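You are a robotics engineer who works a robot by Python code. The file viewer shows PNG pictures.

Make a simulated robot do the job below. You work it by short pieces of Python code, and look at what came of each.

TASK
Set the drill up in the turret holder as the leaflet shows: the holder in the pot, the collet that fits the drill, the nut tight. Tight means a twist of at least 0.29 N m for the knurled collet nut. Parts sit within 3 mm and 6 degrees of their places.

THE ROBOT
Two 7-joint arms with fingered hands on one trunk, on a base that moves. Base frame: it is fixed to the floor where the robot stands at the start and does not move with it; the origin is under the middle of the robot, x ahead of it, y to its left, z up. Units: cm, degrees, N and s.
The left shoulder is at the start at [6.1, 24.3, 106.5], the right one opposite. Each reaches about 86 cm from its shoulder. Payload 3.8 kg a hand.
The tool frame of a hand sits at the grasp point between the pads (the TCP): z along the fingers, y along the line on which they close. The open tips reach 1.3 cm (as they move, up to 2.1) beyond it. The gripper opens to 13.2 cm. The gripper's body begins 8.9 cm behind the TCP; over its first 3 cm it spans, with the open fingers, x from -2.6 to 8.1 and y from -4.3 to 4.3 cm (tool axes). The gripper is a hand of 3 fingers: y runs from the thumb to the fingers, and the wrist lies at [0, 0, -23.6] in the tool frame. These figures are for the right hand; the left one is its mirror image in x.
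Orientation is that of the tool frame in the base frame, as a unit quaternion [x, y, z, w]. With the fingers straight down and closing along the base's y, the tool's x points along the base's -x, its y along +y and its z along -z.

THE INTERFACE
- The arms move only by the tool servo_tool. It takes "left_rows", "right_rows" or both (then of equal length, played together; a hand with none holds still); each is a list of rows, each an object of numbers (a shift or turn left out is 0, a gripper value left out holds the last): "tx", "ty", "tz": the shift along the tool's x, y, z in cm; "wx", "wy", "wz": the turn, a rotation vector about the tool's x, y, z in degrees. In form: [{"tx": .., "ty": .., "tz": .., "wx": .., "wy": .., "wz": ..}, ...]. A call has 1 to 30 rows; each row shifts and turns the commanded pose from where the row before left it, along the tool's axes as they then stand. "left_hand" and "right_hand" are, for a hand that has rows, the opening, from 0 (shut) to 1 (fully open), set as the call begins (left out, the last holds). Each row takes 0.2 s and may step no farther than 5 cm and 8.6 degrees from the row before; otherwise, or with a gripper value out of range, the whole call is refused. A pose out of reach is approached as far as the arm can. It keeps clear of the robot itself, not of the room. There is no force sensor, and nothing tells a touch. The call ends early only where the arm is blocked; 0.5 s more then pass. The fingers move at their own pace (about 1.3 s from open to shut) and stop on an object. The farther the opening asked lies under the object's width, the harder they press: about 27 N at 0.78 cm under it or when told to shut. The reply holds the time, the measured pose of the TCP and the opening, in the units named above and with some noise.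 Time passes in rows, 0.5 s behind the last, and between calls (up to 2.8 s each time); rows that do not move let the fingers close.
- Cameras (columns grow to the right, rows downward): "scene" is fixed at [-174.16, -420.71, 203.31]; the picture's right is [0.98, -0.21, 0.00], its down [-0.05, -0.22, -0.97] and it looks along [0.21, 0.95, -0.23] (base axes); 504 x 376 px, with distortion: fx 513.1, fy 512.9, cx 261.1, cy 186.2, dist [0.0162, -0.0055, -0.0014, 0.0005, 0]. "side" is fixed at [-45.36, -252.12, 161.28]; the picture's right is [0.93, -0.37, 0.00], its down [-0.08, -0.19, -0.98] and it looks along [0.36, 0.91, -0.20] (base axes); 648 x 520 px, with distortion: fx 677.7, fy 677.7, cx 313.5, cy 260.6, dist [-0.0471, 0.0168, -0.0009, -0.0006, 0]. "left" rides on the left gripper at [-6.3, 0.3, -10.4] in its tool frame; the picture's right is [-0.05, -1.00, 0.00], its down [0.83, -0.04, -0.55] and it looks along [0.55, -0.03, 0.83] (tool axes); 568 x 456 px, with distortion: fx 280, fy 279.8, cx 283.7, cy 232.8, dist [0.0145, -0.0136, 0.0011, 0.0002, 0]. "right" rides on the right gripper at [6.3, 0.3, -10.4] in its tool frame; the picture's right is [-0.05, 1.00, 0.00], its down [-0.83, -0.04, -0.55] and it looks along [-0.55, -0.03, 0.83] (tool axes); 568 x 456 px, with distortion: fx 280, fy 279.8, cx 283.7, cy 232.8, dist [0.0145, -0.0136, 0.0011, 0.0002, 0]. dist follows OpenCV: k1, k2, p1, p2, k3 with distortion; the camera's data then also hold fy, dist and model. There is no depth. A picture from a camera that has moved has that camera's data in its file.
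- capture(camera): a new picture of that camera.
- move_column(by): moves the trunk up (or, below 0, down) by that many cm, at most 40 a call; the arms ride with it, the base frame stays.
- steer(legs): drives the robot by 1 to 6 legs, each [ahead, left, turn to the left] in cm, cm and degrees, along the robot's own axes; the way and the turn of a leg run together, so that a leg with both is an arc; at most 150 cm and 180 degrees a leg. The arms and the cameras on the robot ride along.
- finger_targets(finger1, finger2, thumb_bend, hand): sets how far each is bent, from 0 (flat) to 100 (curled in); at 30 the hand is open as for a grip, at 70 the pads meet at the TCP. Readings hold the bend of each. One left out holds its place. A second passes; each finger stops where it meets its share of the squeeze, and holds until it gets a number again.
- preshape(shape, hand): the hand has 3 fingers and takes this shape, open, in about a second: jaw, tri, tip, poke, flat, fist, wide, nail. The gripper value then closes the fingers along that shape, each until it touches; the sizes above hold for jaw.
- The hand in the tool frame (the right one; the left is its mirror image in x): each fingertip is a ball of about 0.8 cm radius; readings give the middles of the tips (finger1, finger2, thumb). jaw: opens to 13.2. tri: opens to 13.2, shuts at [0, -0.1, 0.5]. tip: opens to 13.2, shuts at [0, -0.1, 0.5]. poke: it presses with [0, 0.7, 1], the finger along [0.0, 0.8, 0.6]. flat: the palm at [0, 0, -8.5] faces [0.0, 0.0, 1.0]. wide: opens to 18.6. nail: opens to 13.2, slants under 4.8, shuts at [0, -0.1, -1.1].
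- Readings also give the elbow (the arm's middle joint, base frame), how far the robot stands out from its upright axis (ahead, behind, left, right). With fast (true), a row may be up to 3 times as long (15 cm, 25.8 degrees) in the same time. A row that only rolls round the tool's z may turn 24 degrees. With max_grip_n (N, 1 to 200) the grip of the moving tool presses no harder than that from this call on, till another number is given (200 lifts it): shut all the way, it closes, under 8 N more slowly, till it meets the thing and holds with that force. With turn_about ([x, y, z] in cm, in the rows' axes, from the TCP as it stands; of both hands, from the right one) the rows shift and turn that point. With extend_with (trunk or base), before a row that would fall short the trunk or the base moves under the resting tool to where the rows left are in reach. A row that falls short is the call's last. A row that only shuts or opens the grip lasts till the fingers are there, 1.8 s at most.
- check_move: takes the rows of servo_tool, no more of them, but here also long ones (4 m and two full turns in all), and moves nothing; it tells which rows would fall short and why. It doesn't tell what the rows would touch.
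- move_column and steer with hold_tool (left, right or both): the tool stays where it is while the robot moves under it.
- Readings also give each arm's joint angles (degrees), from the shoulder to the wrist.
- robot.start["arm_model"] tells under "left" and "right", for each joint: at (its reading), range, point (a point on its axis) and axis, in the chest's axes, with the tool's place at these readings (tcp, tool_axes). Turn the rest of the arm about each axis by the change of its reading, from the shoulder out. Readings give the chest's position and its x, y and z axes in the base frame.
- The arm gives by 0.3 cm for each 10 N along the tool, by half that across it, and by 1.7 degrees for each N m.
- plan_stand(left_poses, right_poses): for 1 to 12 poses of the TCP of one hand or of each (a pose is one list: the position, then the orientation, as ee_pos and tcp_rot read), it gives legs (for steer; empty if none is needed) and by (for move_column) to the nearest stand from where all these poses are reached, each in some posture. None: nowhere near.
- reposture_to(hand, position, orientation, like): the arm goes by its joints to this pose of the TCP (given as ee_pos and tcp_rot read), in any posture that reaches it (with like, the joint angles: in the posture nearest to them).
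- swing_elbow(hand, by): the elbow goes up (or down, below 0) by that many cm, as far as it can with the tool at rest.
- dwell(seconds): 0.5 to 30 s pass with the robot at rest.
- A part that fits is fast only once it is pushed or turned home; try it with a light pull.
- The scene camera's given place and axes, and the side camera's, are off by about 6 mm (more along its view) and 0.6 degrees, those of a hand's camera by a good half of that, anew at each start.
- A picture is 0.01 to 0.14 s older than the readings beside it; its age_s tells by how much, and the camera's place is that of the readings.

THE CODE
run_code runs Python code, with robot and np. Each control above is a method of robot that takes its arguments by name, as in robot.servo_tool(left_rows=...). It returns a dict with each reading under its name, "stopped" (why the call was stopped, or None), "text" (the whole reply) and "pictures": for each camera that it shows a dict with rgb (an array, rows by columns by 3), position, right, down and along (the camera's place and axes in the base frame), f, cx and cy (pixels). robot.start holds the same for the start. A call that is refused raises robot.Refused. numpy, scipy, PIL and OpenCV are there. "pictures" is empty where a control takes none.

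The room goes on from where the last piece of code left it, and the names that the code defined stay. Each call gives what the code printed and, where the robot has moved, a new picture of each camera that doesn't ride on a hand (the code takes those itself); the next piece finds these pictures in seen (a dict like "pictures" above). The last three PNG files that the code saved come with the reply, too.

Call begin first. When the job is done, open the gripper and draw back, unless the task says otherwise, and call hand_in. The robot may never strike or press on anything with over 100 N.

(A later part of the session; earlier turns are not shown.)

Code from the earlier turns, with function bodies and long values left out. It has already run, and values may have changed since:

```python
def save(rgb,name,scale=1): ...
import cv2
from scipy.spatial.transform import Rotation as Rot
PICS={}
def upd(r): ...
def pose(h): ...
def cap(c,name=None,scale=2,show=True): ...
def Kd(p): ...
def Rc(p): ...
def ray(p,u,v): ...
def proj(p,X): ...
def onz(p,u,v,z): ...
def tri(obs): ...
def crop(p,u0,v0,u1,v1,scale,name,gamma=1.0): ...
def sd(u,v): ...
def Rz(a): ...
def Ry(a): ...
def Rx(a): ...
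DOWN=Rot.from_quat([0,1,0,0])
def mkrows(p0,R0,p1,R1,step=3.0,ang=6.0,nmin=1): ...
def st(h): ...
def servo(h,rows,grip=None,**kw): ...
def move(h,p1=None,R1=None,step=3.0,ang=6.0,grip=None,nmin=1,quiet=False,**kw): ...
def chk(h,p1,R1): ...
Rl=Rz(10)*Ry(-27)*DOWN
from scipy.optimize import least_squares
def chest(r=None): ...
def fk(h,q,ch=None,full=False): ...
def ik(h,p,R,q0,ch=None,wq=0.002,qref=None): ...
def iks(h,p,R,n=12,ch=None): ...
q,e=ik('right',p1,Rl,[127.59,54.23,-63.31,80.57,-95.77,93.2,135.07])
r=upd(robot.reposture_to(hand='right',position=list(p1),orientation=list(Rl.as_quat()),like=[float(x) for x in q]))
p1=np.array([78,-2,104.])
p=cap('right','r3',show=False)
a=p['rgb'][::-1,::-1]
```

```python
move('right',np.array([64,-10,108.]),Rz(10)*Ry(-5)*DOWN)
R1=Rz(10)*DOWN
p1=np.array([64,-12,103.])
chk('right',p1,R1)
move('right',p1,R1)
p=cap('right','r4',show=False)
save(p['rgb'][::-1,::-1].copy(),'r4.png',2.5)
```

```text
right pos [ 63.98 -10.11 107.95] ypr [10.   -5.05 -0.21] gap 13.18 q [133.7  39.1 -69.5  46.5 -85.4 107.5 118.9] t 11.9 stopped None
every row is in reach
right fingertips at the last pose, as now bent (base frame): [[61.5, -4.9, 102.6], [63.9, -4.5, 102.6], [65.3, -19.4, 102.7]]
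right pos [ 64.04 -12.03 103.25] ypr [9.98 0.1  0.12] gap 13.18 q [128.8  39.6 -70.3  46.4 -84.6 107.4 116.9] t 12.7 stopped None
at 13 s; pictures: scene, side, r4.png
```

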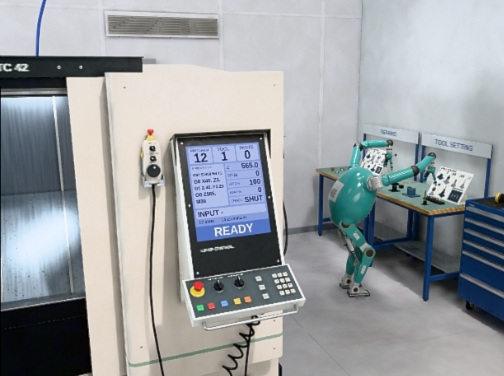

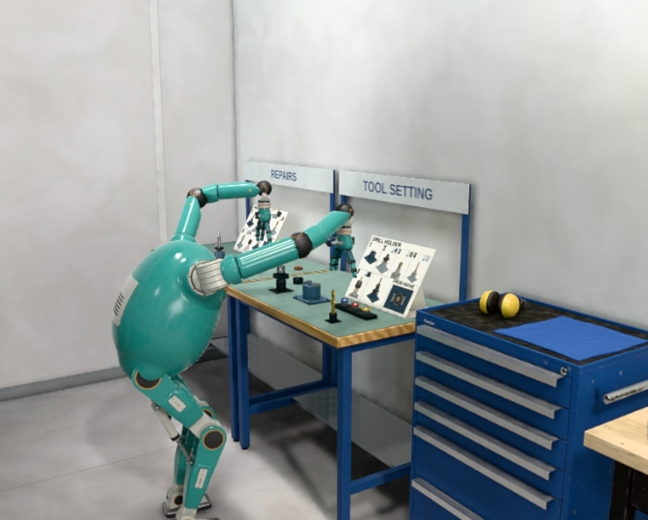

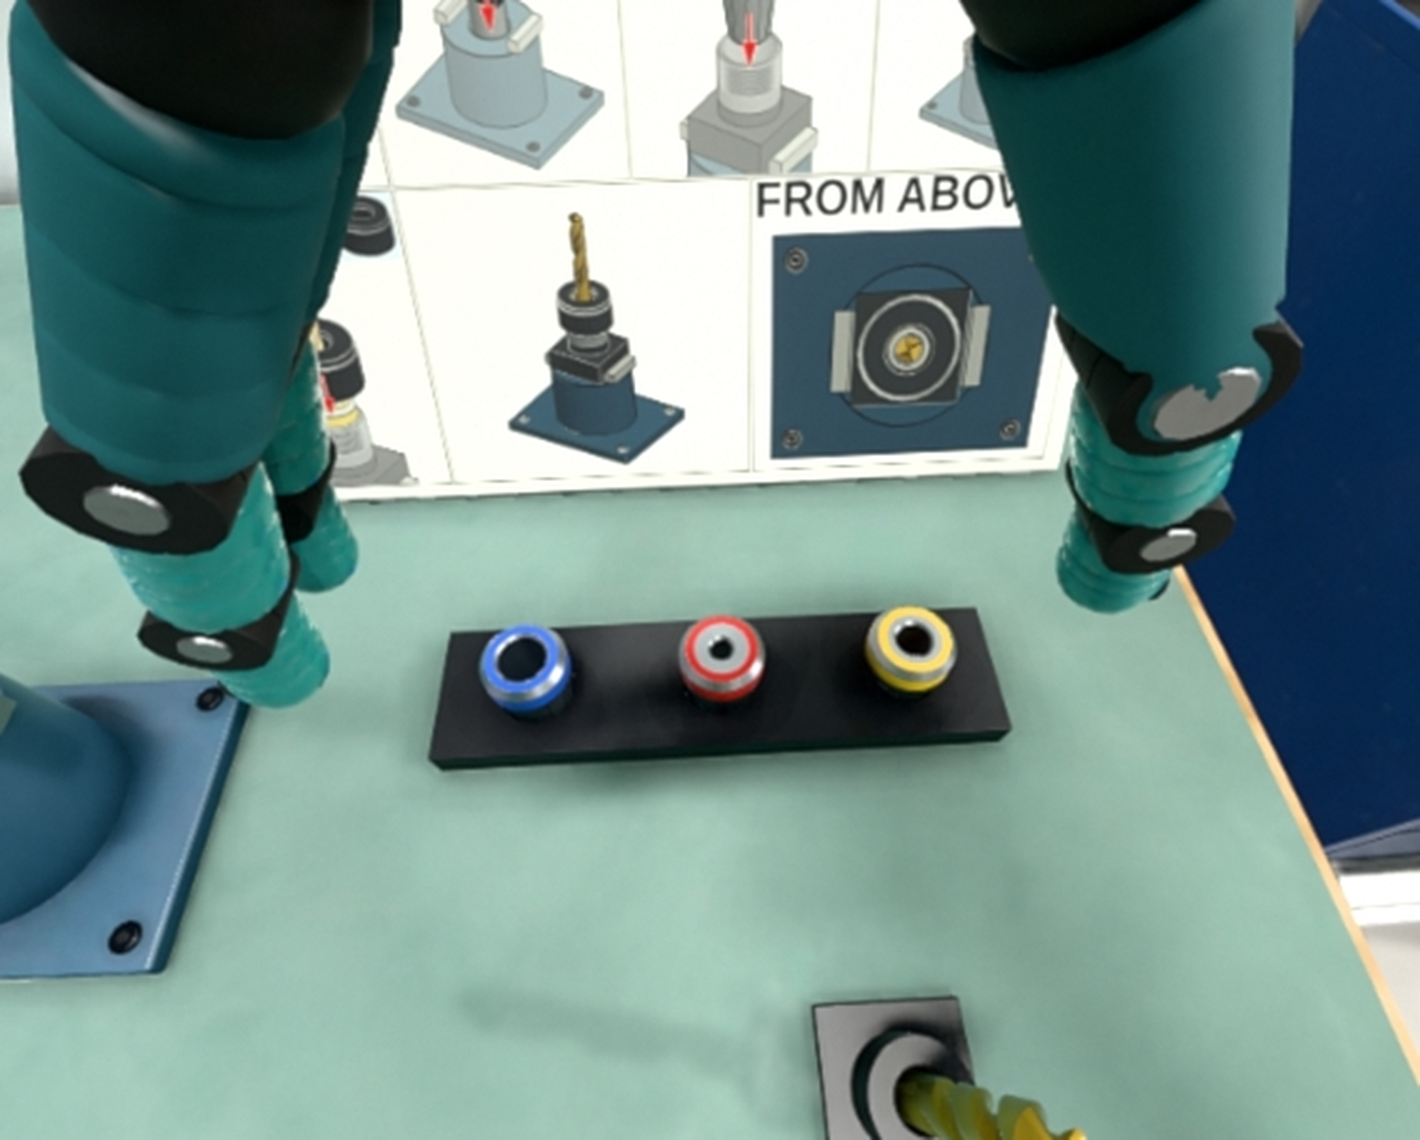

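```python
def reach(h,p1,R1,verbose=True):
    p0,R0=pose(h)
    rows=mkrows(p0,R0,p1,R1,30,30)
    r=robot.check_move(**{h+'_rows':rows})
    ok='every row is in reach' in r['text']
    if not ok and verbose: print(r['text'])
    return ok
def go(h,p1=None,R1=None,**kw):
    p0,R0=pose(h)
    if p1 is None:p1=p0
    if R1 is None:R1=R0
    p1=np.array(p1,float)
    if not reach(h,p1,R1): raise RuntimeError('out of reach')
    return move(h,p1,R1,**kw)
go('right',[58,-14,107],Rz(10)*DOWN)
r=upd(robot.move_column(by=8));print(r['text'])
```

```text
right pos [ 58.07 -13.83 106.95] ypr [ 9.87 -0.23 -0.02] gap 13.18 q [133.8  52.8 -77.6  68.5 -72.2 105.6 127.9] t 13.8 stopped None
time_s: 15.3
left_ee_pos: [46.73, 36.12, 116.47]
left_tcp_rot: [0.0, 1.0, -0.002, -0.001]
left_finger_gap: 13.18
left_shape: jaw
left_bend: [30.0, 30.0, 30.0]
left_fingertips: [[-1.19, 7.46, 0.46], [1.28, 7.46, 0.55], [0.02, -7.47, 0.32]]
left_joint angles: [-18.7, 146.9, 32.9, 76.5, -40.3, 88.3, -76.6]
left_elbow: [16.92, 40.97, 138.79]
right_ee_pos: [57.98, -14.03, 114.51]
right_tcp_rot: [-0.087, 0.996, 0.002, -0.002]
right_finger_gap: 13.18
right_shape: jaw
right_bend: [30.0, 30.0, 30.0]
right_fingertips: [[1.23, 7.41, 0.39], [-1.27, 7.39, 0.47], [0.02, -7.46, 0.39]]
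right_joint angles: [119.2, 43.4, -74.6, 55.1, -76.4, 106.2, 119.9]
right_elbow: [34.42, -30.25, 129.16]
trunk travel left (down, up): [-45.5, 2.7]
robot x, y, heading: [-0.1, -0.01, 0.1]
stands out: [63.3, 28.0, 48.6, 36.7]
chest position: [0.6, -0.05, 116.04]
chest axes: [[0.9702, 0.0, -0.2425], [0.0, 1.0, 0.0], [0.2425, 0.0, 0.9702]]
at 15 s; pictures: scene, side
```

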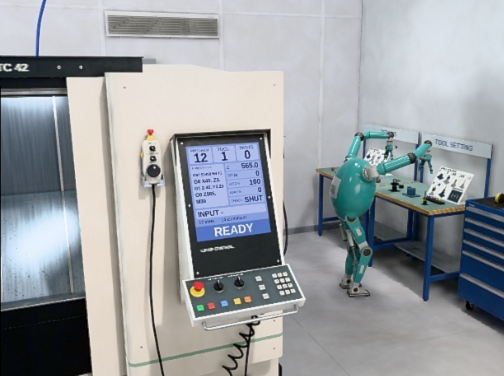

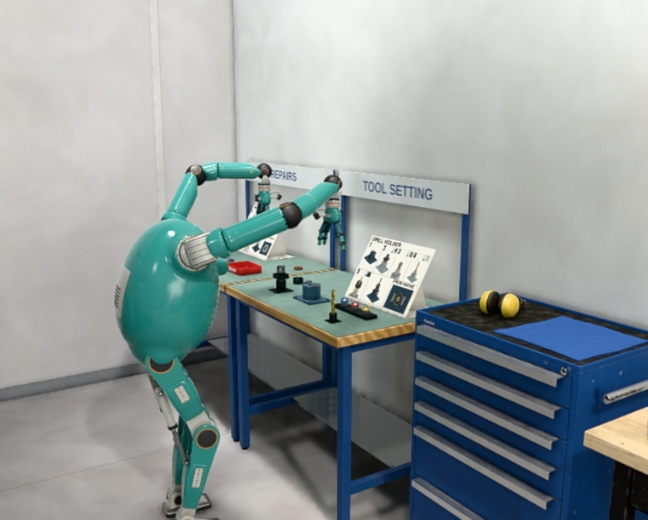

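```python
r=upd(robot.steer(legs=[[15,3,10]]));print(r['text'])
p=cap('right','r5',show=False)
save(p['rgb'][::-1,::-1].copy(),'r5.png',2)
p=cap('left','l5')
```

```text
time_s: 17.3
left_ee_pos: [53.99, 47.77, 116.95]
left_tcp_rot: [-0.089, 0.996, 0.002, 0.0]
left_finger_gap: 13.18
left_shape: jaw
left_bend: [30.0, 30.0, 30.0]
left_fingertips: [[-1.19, 7.46, 0.46], [1.28, 7.46, 0.55], [0.02, -7.47, 0.32]]
left_joint angles: [-18.3, 147.0, 32.8, 76.5, -40.4, 88.6, -76.6]
left_elbow: [24.3, 47.59, 138.72]
right_ee_pos: [74.03, 0.58, 114.98]
right_tcp_rot: [-0.173, 0.985, -0.001, -0.001]
right_finger_gap: 13.18
right_shape: jaw
right_bend: [30.0, 30.0, 30.0]
right_fingertips: [[1.23, 7.41, 0.39], [-1.27, 7.39, 0.47], [0.02, -7.46, 0.39]]
right_joint angles: [119.5, 43.3, -74.6, 54.9, -76.4, 106.5, 119.9]
right_elbow: [53.53, -19.3, 129.23]
trunk travel left (down, up): [-45.5, 2.6]
robot x, y, heading: [14.35, 4.26, 10.2]
stands out: [63.0, 28.0, 48.5, 36.6]
chest position: [15.05, 4.24, 116.14]
chest axes: [[0.956, 0.1682, -0.2406], [-0.1732, 0.9849, 0.0003], [0.237, 0.0414, 0.9706]]
at 17 s; pictures: scene, side, r5.png, l5.png
```

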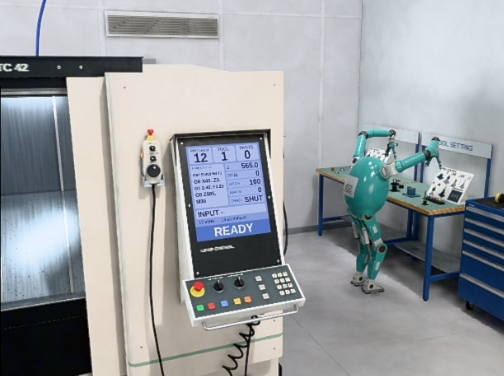

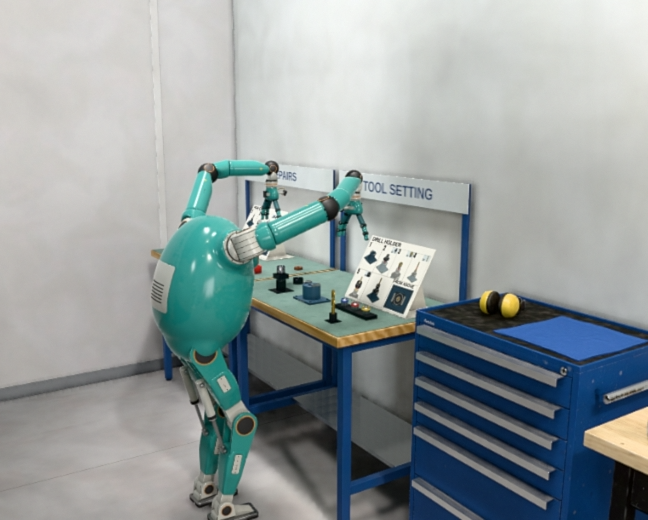

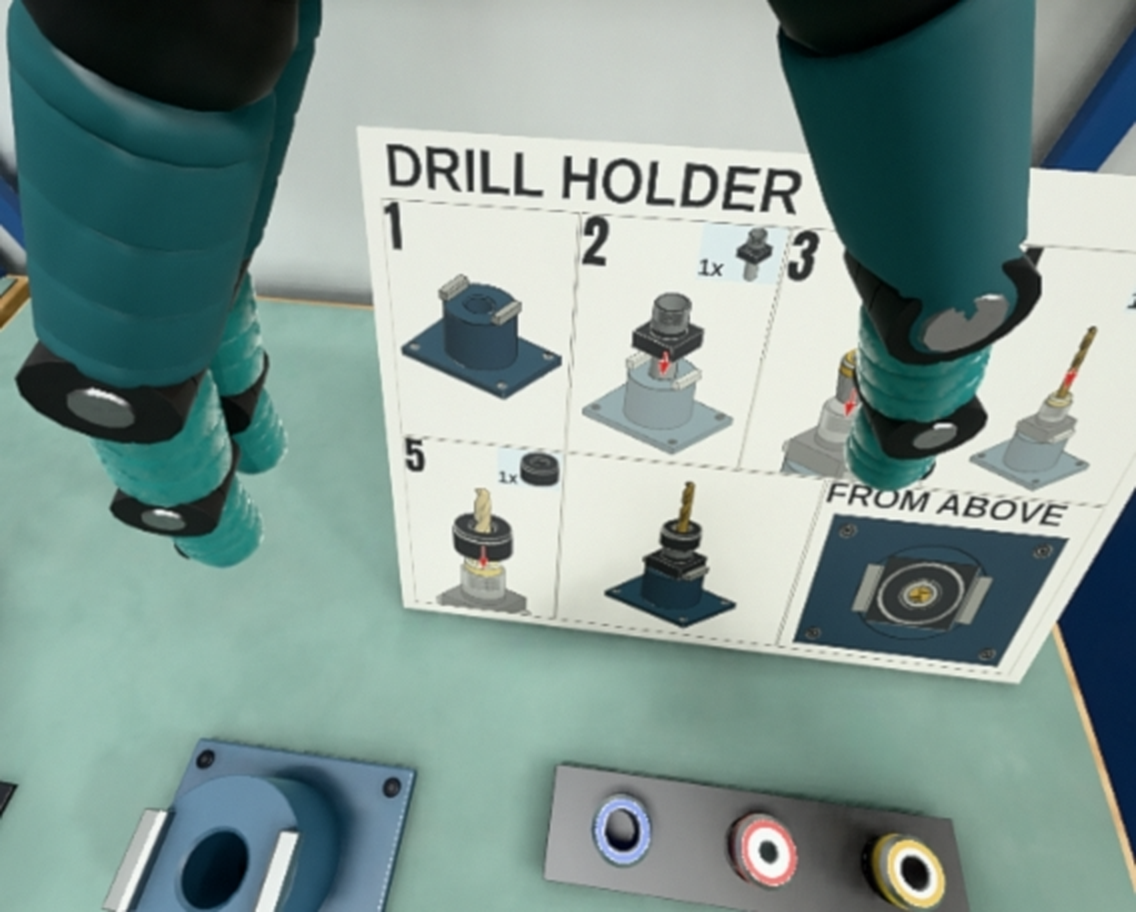

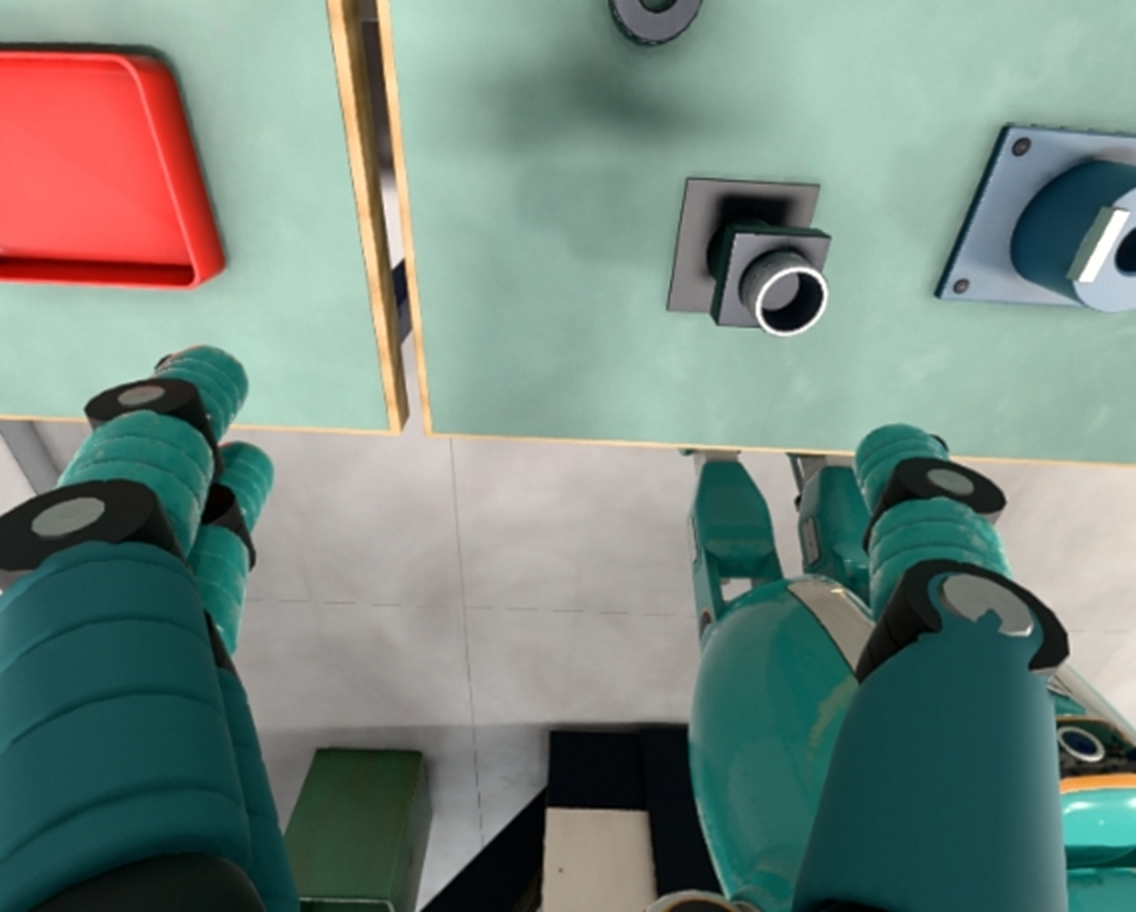

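```python
def capd(c,name):
    r=upd(robot.dwell(seconds=0.5))
    p=cap(c,name,show=False); p['tool']=pose(c); p['cam']=c
    return p
def yawgo(h,p1,yaw,tilt=None,**kw):
    R1=Rz(yaw)*(tilt if tilt is not None else Rot.identity())*DOWN
    return go(h,p1,R1,**kw)
def sheet(names,fn,cols=2,scale=1.5,box=None):
    ims=[PICS[n]['rgb'] if box is None else PICS[n]['rgb'][box[1]:box[3],box[0]:box[2]] for n in names]
    while len(ims)%cols: ims.append(np.zeros_like(ims[0]))
    a=np.vstack([np.hstack(ims[i:i+cols]) for i in range(0,len(ims),cols)])
    save(a,fn,scale)
names=[]
for i,(yaw,dz) in enumerate([(10,103),(70,103),(130,103),(190,103),(250,103)]):
    yawgo('right',[60.3,13.8,dz],yaw,ang=8)
    capd('right','pot%d'%i);names.append('pot%d'%i)
sheet(names,'sheet.png',3,1)
```

```text
right pos [ 60.32  13.6  102.75] ypr [ 9.98 -0.34 -0.03] gap 13.18 q [113.6  35.7 -76.4  86.6 -77.   91.  165.3] t 19.3 stopped None
right pos [ 60.34  13.9  103.03] ypr [70.05  0.07 -0.09] gap 13.18 q [111.3  34.5 -72.4  85.6 -79.3  94.1 105.6] t 21.7 stopped None
right pos [ 60.27  13.82 103.09] ypr [130.71  -0.1    0.05] gap 13.18 q [109.2  33.9 -69.2  85.6 -81.3  96.5  45.4] t 24.2 stopped None
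right pos [ 60.25  13.86 103.08] ypr [-169.9    0.     0. ] gap 13.18 q [107.6  33.1 -66.8  85.5 -83.2  98.4 -13.9] t 26.6 stopped None
right pos [ 60.21  13.84 102.99] ypr [-110.04   -0.04    0.25] gap 13.18 q [106.4  32.6 -64.9  85.7 -84.7  99.9 -73.5] t 29.0 stopped None
at 29 s; pictures: scene, side, sheet.png
```

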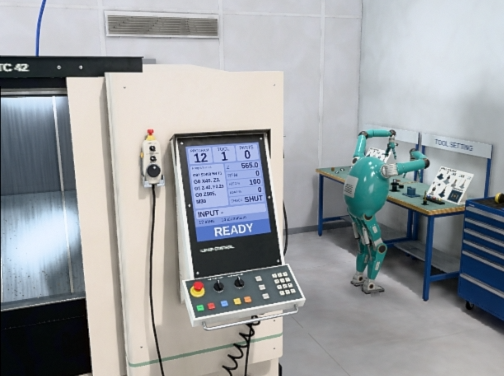

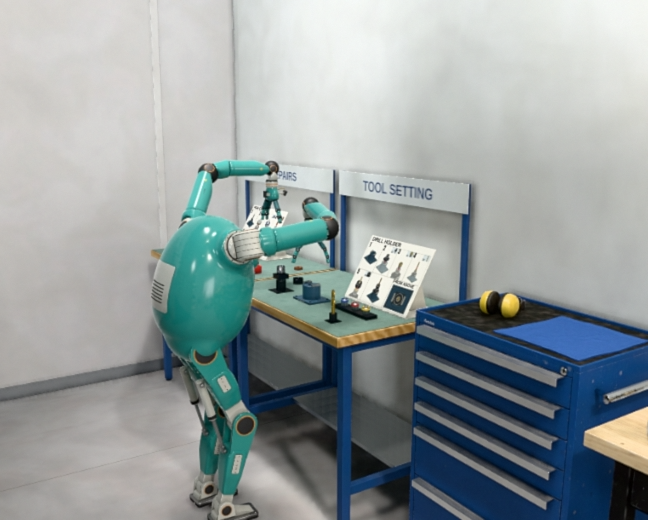

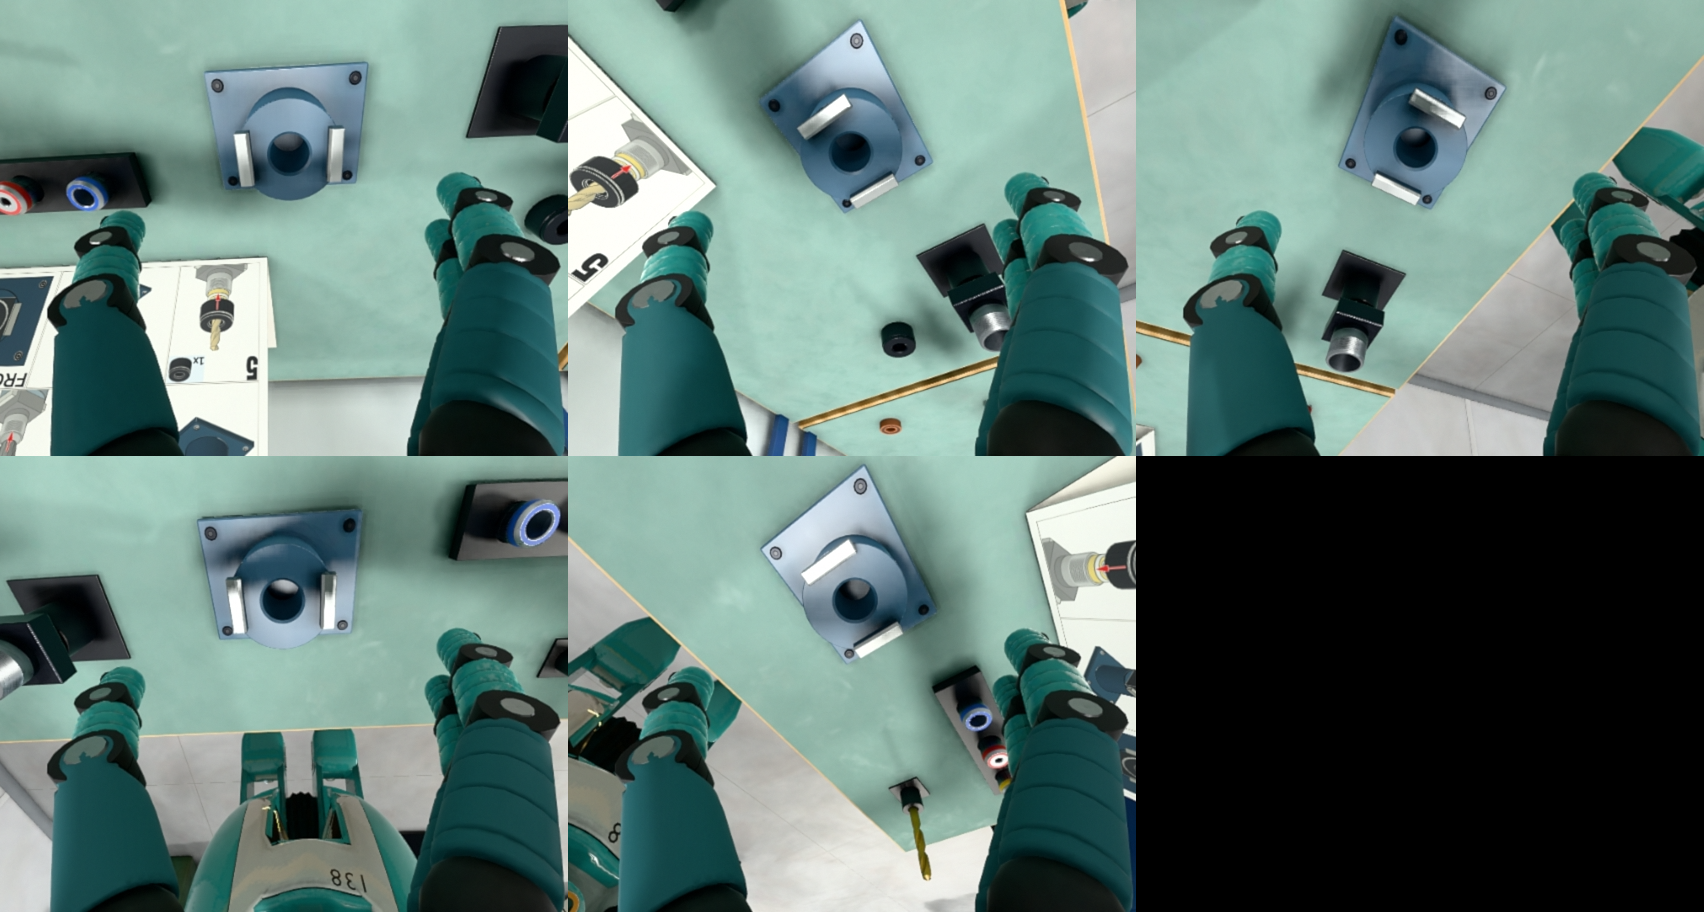

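```python
C0=np.array([60.3,13.8,90.])
def look(h,target,dist,R):
    return np.array(target)-R.apply([0,0,dist])
views=[(Rz(190)*DOWN,9.),(Rz(190)*Ry(22)*DOWN,12.),(Rz(190)*Rx(20)*DOWN,13.),(Rz(130)*Rx(20)*DOWN,12.),(Rz(100)*Rx(-20)*DOWN,14),(Rz(40)*Ry(-25)*DOWN,14.)]
for i,(R,d) in enumerate(views):
    p1=look('right',C0,d,R)
    print(p1,R.apply([0,0,1]))
    if reach('right',p1,R):
        move('right',p1,R,ang=8)
        capd('right','pot%d'%(i+5))
names=[n for n in PICS if n.startswith('pot')]
sheet(names[5:],'sheet.png',3,1)
```

```text
[60.3 13.8 99. ] [ 0.  0. -1.]
right pos [60.41 13.82 99.  ] ypr [-170.13   -0.22   -0.13] gap 13.18 q [103.5  32.7 -68.2  87.1 -86.7  95.5 -13.3] t 31.4 stopped None
[ 55.87  13.02 101.13] [ 0.37  0.07 -0.93]
right pos [ 55.83  13.01 101.16] ypr [-169.93   22.09    0.1 ] gap 13.18 q [ 107.7   36.9  -71.1  115.6 -102.2   94.6   11.1] t 32.8 stopped None
[ 59.53  18.18 102.22] [ 0.06 -0.34 -0.94]
right pos [ 59.42  18.23 102.29] ypr [-169.91   -0.24   19.75] gap 13.18 q [121.3  13.3 -83.8  61.  -77.5 105.7 -18.8] t 34.6 stopped None
[ 63.44  16.44 101.28] [-0.26 -0.22 -0.94]
right pos [ 63.52  16.27 101.23] ypr [130.02   0.17  20.26] gap 13.18 q [117.3   9.2 -88.4  32.1 -64.6 109.   17.2] t 37.2 stopped None
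[ 55.58  12.97 103.16] [ 0.34  0.06 -0.94]
right pos [ 55.58  13.12 103.16] ypr [ 99.88  -0.39 -20.15] gap 13.18 q [130.4  41.  -92.2 114.  -86.2  73.5 100.1] t 39.5 stopped None
[ 55.77  10.   102.69] [ 0.32  0.27 -0.91]
right pos [ 55.88   9.91 102.55] ypr [ 39.88 -25.12  -0.52] gap 13.18 q [124.5  54.5 -91.1 126.4 -95.7  63.8 162.8] t 42.1 stopped None
at 43 s; pictures: scene, side, sheet.png
```

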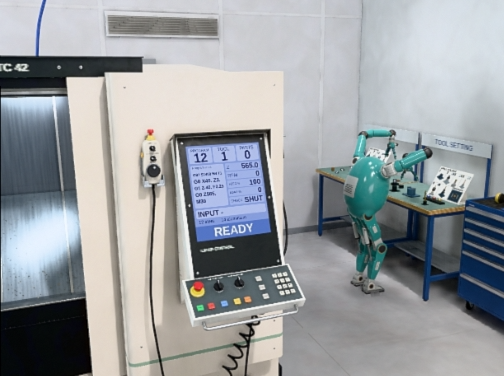

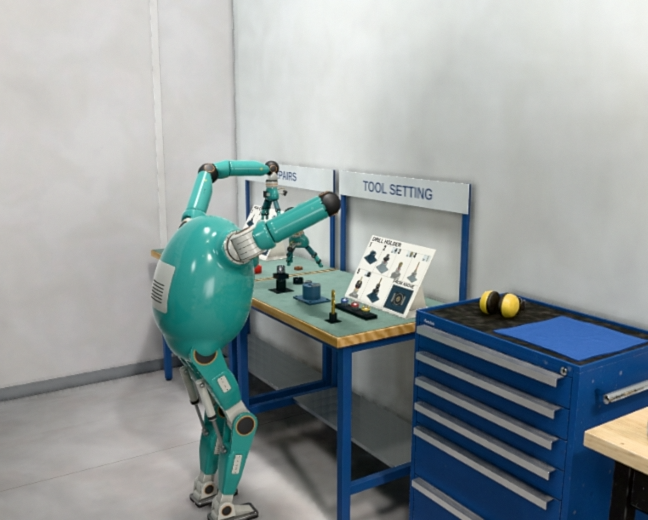

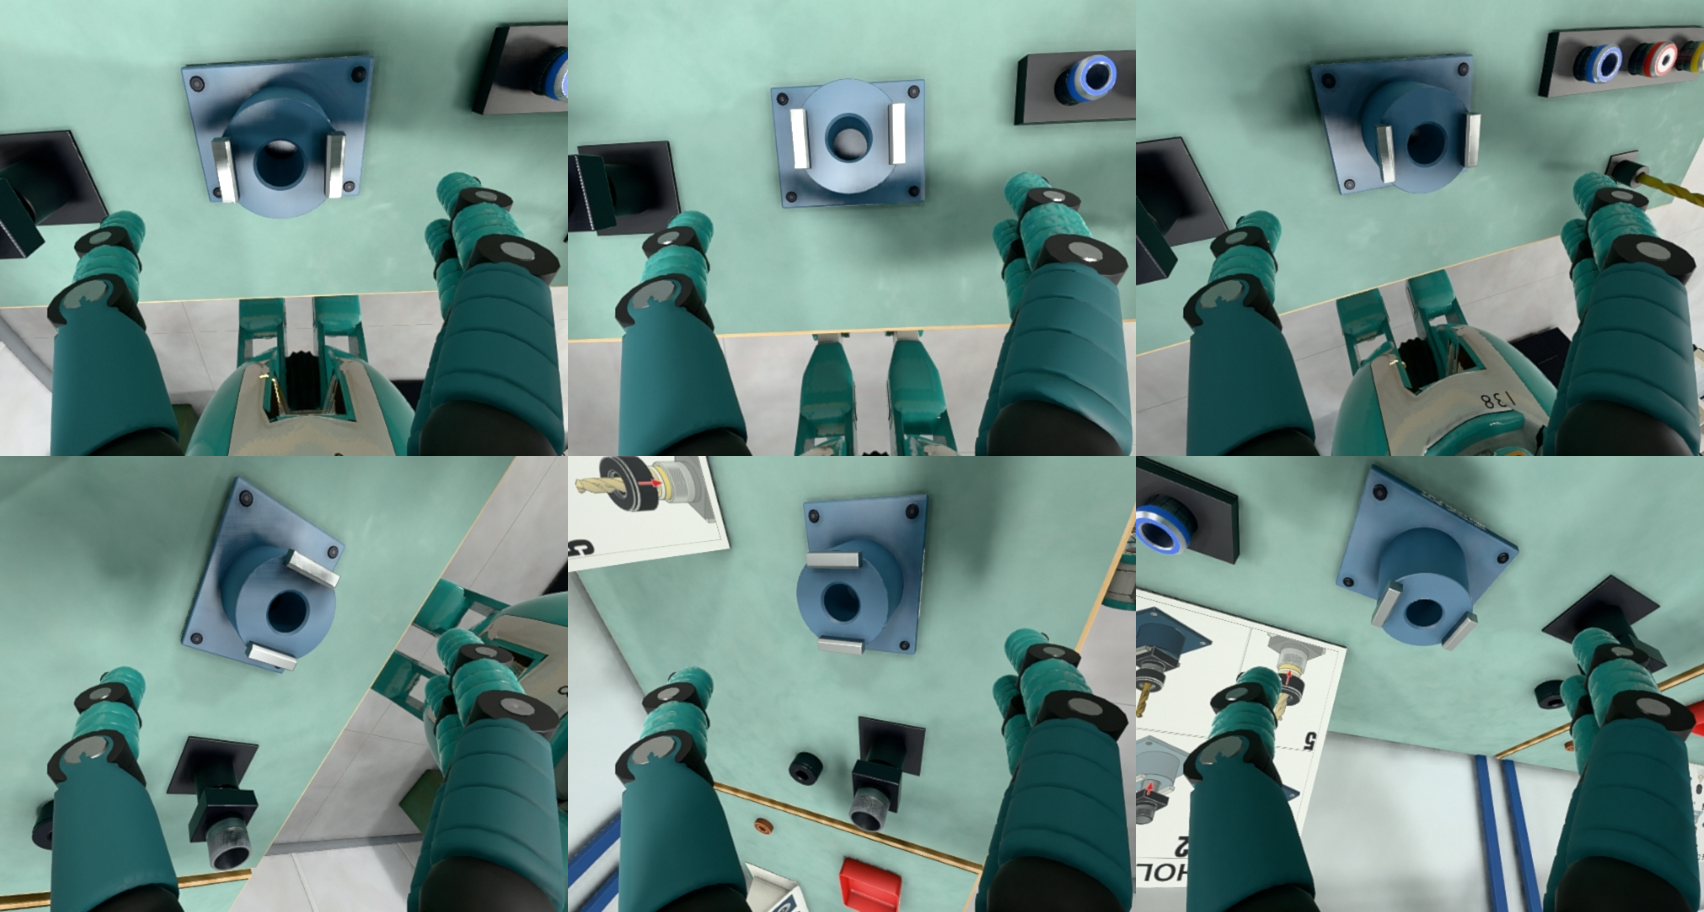

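```python
P=PICS
scr0=[tri([(P['pot0'],217,86),(P['pot3'],342,625-456)])[0],tri([(P['pot0'],355,77),(P['pot3'],228,631-456)])[0],
      tri([(P['pot0'],347,175),(P['pot3'],211,533-456)])[0],tri([(P['pot0'],233,181),(P['pot3'],349,525-456)])[0]]
print(np.array(scr0))
from scipy.ndimage import map_coordinates, gaussian_filter
def circ(c,r,n=48,axis=None):
    a=np.linspace(0,2*np.pi,n,endpoint=False)
    X=np.c_[r*np.cos(a),r*np.sin(a),0*a]
    if axis is not None:
        X=Rot.align_vectors([axis],[[0,0,1]])[0].apply(X)
    return np.array(c)+X
def samp(img,uv): return map_coordinates(img,[uv[:,1],uv[:,0]],order=1,mode='nearest')
def findscrew(p,X,rad=0.5,srch=7):
    img=p['rgb'][:,:,2].astype(float)
    c=proj(p,X)[0]
    a=proj(p,circ(X,rad*0.8))-c; b=proj(p,circ(X,rad*1.25))-c
    def sc(d): 
        i=samp(img,c+d+a);o=samp(img,c+d+b); return np.mean((o-i)/(o+i+20))
    best=max(((sc(np.array([i,j])),i,j) for i in np.arange(-srch,srch+.1,1) for j in np.arange(-srch,srch+.1,1)))
    best=max(((sc(np.array([i,j])),i,j) for i in best[1]+np.arange(-1,1.01,.1) for j in best[2]+np.arange(-1,1.01,.1)))
    return c+best[1:],best[0]
obs=[];tiles=[]
for n in names:
    row=[]
    for k,X in enumerate(scr0):
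        uv,s=findscrew(P[n],X)
        obs.append((n,k,uv,s))
        u,v=int(round(uv[0])),int(round(uv[1]))
        t=cv2.resize(np.pad(P[n]['rgb'],((20,20),(20,20),(0,0)))[v+8:v+33,u+8:u+33],None,fx=5,fy=5,interpolation=cv2.INTER_CUBIC).copy()
        cv2.circle(t,(int((uv[0]-u+12.5)*5),int((uv[1]-v+12.5)*5)),2,(255,0,0),-1)
        cv2.putText(t,'%.2f'%s,(2,12),0,0.45,(255,255,0),1)
        row.append(t)
    tiles.append(np.vstack(row))
save(np.hstack(tiles),'t.png')
```

```text
[[57.45  8.02 87.65]
 [55.46 18.97 87.6 ]
 [63.72 20.45 87.53]
 [65.66  9.47 87.62]]
at 43 s; pictures: t.png
```

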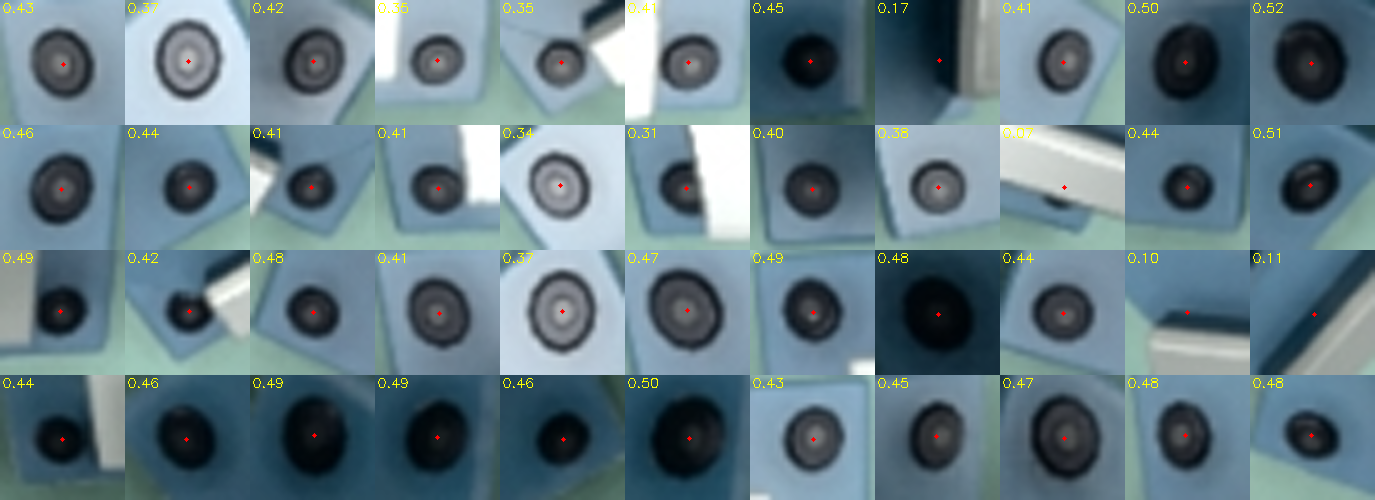

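```python
CAL={'right':np.zeros(6),'left':np.zeros(6)}
def corr(p,d=None,e=None):
    if d is None: d=CAL[p['cam']]
    R=Rc(p); U,_,Vt=np.linalg.svd(R);R=U@Vt
    pos=np.array(p['position'])+R@d[:3]
    R2=R@cv2.Rodrigues(np.radians(d[3:6]))[0]
    q=dict(p); q['position']=pos;q['right'],q['down'],q['along']=R2.T
    return q
good=[o for o in obs if o[3]>0.32]
def res(x):
    X=x[6:].reshape(4,3);out=[]
    for n,k,uv,s in good: out+=list(proj(corr(P[n],x[:6]),X[k])[0]-uv)
    return np.r_[out,x[:3]/0.4*0.4,x[3:6]/0.4*0.4]
s=least_squares(res,np.r_[np.zeros(6),np.array(scr0).ravel()],loss='soft_l1')
print(s.x[:6]);print(s.x[6:].reshape(4,3));print(np.sqrt(np.mean(s.fun[:-6]**2)))
J=s.jac;print(np.sqrt(np.diag(np.linalg.inv(J.T@J)))*0.4)
for o,r_ in zip(good,s.fun[:-6].reshape(-1,2)): print(o[0],o[1],r_)
```

```text
[-0.29 -0.32 -0.46 -0.15  0.56  0.  ]
[[57.25  7.64 86.15]
 [55.14 19.34 86.07]
 [63.9  20.92 86.01]
 [66.    9.2  86.07]]
0.4700546913994553
[0.1  0.11 0.3  0.18 0.23 0.23 0.05 0.08 0.06 0.07 0.07 0.07 0.06 0.09 0.08 0.08 0.07 0.07]
pot0 0 [0.62 0.49]
pot0 1 [0.51 0.31]
pot0 2 [ 0.35 -0.01]
pot0 3 [0.3  0.28]
pot1 0 [-0.57  1.23]
pot1 1 [-0.74  0.66]
pot1 2 [-0.42  0.25]
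pot1 3 [-0.4   0.85]
pot2 0 [0.48 0.08]
pot2 1 [-0.02 -0.1 ]
pot2 2 [-0.03 -0.44]
pot2 3 [ 0.04 -0.46]
pot3 0 [0.03 0.88]
pot3 1 [0.08 0.71]
pot3 2 [0.26 0.53]
pot3 3 [0.01 0.84]
pot4 0 [-0.12 -0.33]
pot4 1 [ 0.06 -0.71]
pot4 2 [ 0.22 -0.59]
pot4 3 [-0.09 -0.79]
pot5 0 [-0.45  0.11]
pot5 2 [-0.7  -0.64]
pot5 3 [-0.78 -0.21]
pot6 0 [-0.26 -0.02]
pot6 1 [0.39 0.44]
pot6 2 [-0.02  0.45]
pot6 3 [-0.37  0.22]
pot7 1 [0.46 0.32]
pot7 2 [0.35 0.53]
pot7 3 [0.18 0.47]
pot8 0 [ 0.77 -0.38]
pot8 2 [ 0.47 -0.57]
pot8 3 [ 0.45 -0.33]
pot9 0 [-0.27 -0.5 ]
pot9 1 [-0.21 -0.52]
pot9 3 [-0.44 -0.65]
pot10 0 [-0.21 -0.72]
pot10 1 [ 0.21 -0.47]
pot10 3 [-0.18 -0.33]
at 43 s; pictures: none, as the robot has not moved
```

```python
CAL['right']=s.x[:6].copy(); SCR=s.x[6:].reshape(4,3).copy()
yawgo('right',[58,0,110],100,ang=8)
yawgo('right',[60,-14,110],100,ang=8)
for pp in [[60,14,103],[54,35,100],[66,42,90]]:
  for yaw in [10,-80,-170,100]:
    print(pp,'yaw',yaw)
    for q in iks('left',np.array(pp),Rz(yaw)*DOWN,6): print('  ',q,fk('left',q,full=True)[2][3])
```

```text
right pos [ 57.95   0.15 110.  ] ypr [99.98 -0.15 -0.18] gap 13.18 q [123.2  61.6 -82.9 106.2 -63.8  89.8  70.4] t 44.7 stopped None
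right pos [ 59.92 -14.02 110.04] ypr [99.82 -0.12  0.4 ] gap 13.18 q [119.4  83.3 -83.3 111.  -65.   94.3  53.6] t 46.2 stopped None
[60, 14, 103] yaw 10
   [  93.1    29.85  -45.91   90.16   82.29 -115.    165.62] [ 46.14  37.52 114.41]
   [111.71  40.62 -75.22  90.82 -77.05  91.74 -15.4 ] [ 44.64  39.62 125.06]
[60, 14, 103] yaw -80
   [109.1   39.85 -71.36  90.73 100.49 -94.57  75.16] [ 44.92  39.67 123.73]
[60, 14, 103] yaw -170
   [ 135.09   39.7  -109.25   90.76  -53.61   69.28  154.23] [ 41.43  35.7  135.52]
   [124.47  41.83 -93.73  90.9  -65.1   79.06 160.25] [ 43.05  38.25 131.05]
[60, 14, 103] yaw 100
   [120.03  41.87 -87.31  90.91 -69.35  83.32  72.07] [ 43.64  38.93 129.05]
[54, 35, 100] yaw 10
   [  71.35   60.76  -32.72  110.4    87.28 -114.02  150.12] [ 34.27  54.02 111.64]
   [ 136.76  -23.    123.88  111.14 -101.12  -85.97   32.18] [ 40.08   8.58 125.17]
   [-43.82 147.    57.96 101.98 120.79 -68.39 135.3 ] [ 29.5   49.26 133.19]
   [ 85.43  71.4  -54.88 111.11 -83.68  98.37 -30.31] [ 32.73  55.52 118.97]
   [-43.79 147.    57.93 102.02 -59.2   68.36 -44.67] [ 29.49  49.25 133.2 ]
[54, 35, 100] yaw -80
   [ 99.39  75.54 -74.01 111.49 101.69 -88.35  58.11] [ 31.97  55.23 123.89]
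   [ 136.78  -23.    123.9   111.13 -101.12  -85.96  -57.81] [ 40.08   8.58 125.17]
   [  84.37   70.9   -53.36  111.07  -84.17   99.27 -120.21] [ 32.81  55.49 118.53]
[54, 35, 100] yaw -170
   [ 88.29  72.59 -58.92 111.22 -82.43  96.06 149.42] [ 32.54  55.54 120.1 ]
   [ 136.78  -23.    123.91  111.14 -101.13  -85.96 -147.81] [ 40.08   8.57 125.18]
   [-43.77 147.    57.91 102.03 -59.18  68.34 135.32] [ 29.49  49.25 133.2 ]
[54, 35, 100] yaw 100
   [ 86.73  71.97 -56.73 111.17 -83.09  97.3   59.57] [ 32.64  55.53 119.49]
   [  72.99   62.63  -35.63  110.5    88.78 -111.61 -119.77] [ 34.01  54.4  112.73]
   [-43.77 147.    57.9  102.02 -59.18  68.34  45.32] [ 29.49  49.25 133.2 ]
[66, 42, 90] yaw 10
   [  72.47   50.99  -40.75   74.64   70.56 -101.24  121.64] [ 37.66  50.25 108.8 ]
   [106.2  -10.07 104.44  75.31 -83.76 -89.58  45.66] [ 46.26  19.54 114.18]
   [  95.24  -10.95   85.15   75.37  -70.47 -100.5    48.16] [ 45.61  20.57 109.19]
   [ 88.18  59.83 -72.62  75.28 -88.76  84.3  -55.59] [ 37.8   51.54 116.52]
[66, 42, 90] yaw -80
   [ 93.68  60.8  -82.41  75.33  96.82 -79.53  34.05] [ 38.02  51.28 118.7 ]
   [  89.69  -10.05   75.34   75.3   -63.29 -105.76  -39.53] [ 45.15  21.65 106.84]
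   [  82.23   -7.21   61.55   75.11  -51.97 -112.77  -34.82] [ 44.38  23.81 103.8 ]
   [  88.02   59.79  -72.32   75.29  -88.93   84.44 -145.58] [ 37.79  51.55 116.45]
[66, 42, 90] yaw -170
   [101.26  60.91 -95.69  75.38 -75.55  73.24 122.87] [ 38.42  50.52 121.5 ]
   [  90.16  -10.2    76.18   75.32  -63.95 -105.33 -129.79] [ 45.19  21.52 107.03]
   [  83.12   -7.67   63.26   75.14  -53.48 -111.94 -125.51] [ 44.48  23.5  104.15]
   [ 88.74  59.97 -73.64  75.3  -88.17  83.79 124.39] [ 37.82  51.53 116.75]
[66, 42, 90] yaw 100
   [ 88.51  59.92 -73.22  75.3  -88.41  84.    34.4 ] [ 37.81  51.54 116.66]
   [  71.26   49.65  -37.71   74.59   68.16 -102.98 -149.03] [ 37.7   49.91 108.02]
at 46 s; pictures: scene, side
```

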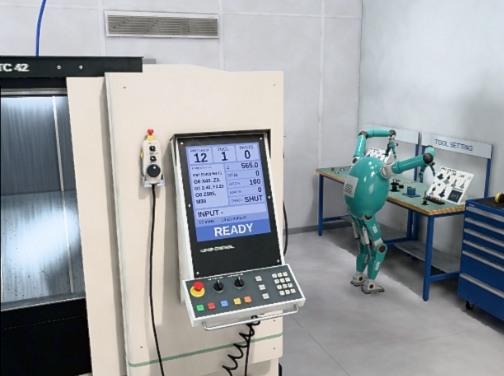

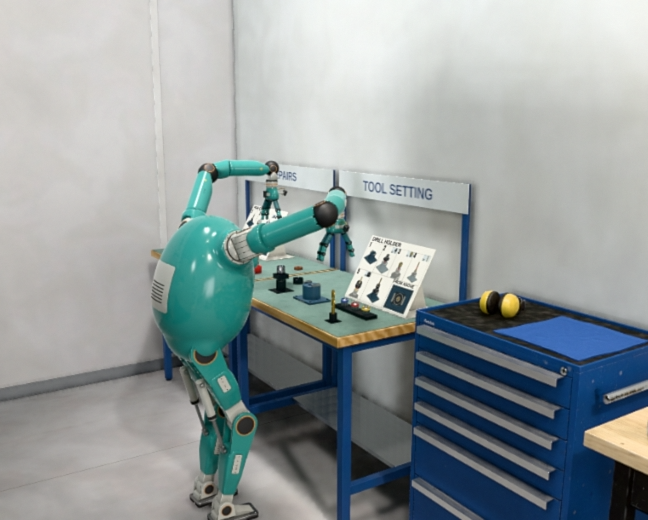

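```python
def repost(h,p1,R1,q0):
    q,e=ik(h,np.array(p1,float),R1,q0);print(q,e)
    assert e<0.1
    r=upd(robot.reposture_to(hand=h,position=[float(x) for x in p1],orientation=[float(x) for x in R1.as_quat()],like=[float(x) for x in q]))
    st(h);return r
repost('left',[56,35,114],Rz(10)*DOWN,[100,70,-70,100,-75,95,-30])
capd('left','lh0')
lnames=[]
for i,(yaw,dz) in enumerate([(10,103),(-50,103),(-110,103),(10,103),(70,103),(130,103),(180,103)]):
    if i==0: yawgo('left',[60.3,13.8,110],yaw,ang=8)
    yawgo('left',[60.3,13.8,dz],yaw,ang=8)
    capd('left','lpot%d'%i);lnames.append('lpot%d'%i)
sheet(lnames+['lh0'],'sheet.png',3,1)
```

```text
[110.59  71.12 -65.05  96.16 -70.21 106.82 -35.91] 0.0001102616630066573
left pos [ 56.06  35.12 113.96] ypr [10.21 -0.11 -0.01] gap 13.18 q [109.9  71.  -63.6  96.3 -70.5 107.5 -35.4] t 51.2 stopped None
left pos [ 60.29  13.76 109.99] ypr [9.64 0.1  0.12] gap 13.18 q [117.2  40.  -71.4  84.9 -72.7  98.8 -17.7] t 53.9 stopped None
left pos [ 60.17  13.7  103.04] ypr [10.1  0.   0. ] gap 13.18 q [112.2  40.2 -75.5  90.3 -76.8  91.8 -15.3] t 54.9 stopped None
left pos [ 60.36  13.78 102.96] ypr [-49.9    0.05   0.1 ] gap 13.18 q [109.3  39.2 -71.1  89.9 -79.8  95.  -75. ] t 57.3 stopped None
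left pos [ 60.14  13.84 103.19] ypr [-110.36   -0.35   -0.1 ] gap 13.18 q [ 107.1   38.8  -68.2   90.   -81.3   96.7 -135.1] t 59.7 stopped None
left pos [ 60.37  13.81 103.  ] ypr [ 9.87 -0.22 -0.13] gap 13.18 q [111.7  40.2 -74.9  90.2 -77.5  92.  -15.7] t 63.7 stopped None
left pos [ 60.39  13.76 102.89] ypr [70.05  0.12  0.23] gap 13.18 q [115.1  40.7 -79.8  89.8 -73.9  88.7  43.2] t 66.2 stopped None
left pos [ 60.36  13.79 102.94] ypr [130.1    0.15   0.06] gap 13.18 q [118.4  41.5 -84.4  90.4 -71.   85.3 102.7] t 68.6 stopped None
left pos [ 60.19  13.82 103.15] ypr [180.    -0.11   0.11] gap 13.18 q [121.9  41.4 -90.2  90.2 -67.3  81.5 151.2] t 70.9 stopped None
at 71 s; pictures: scene, side, sheet.png
```

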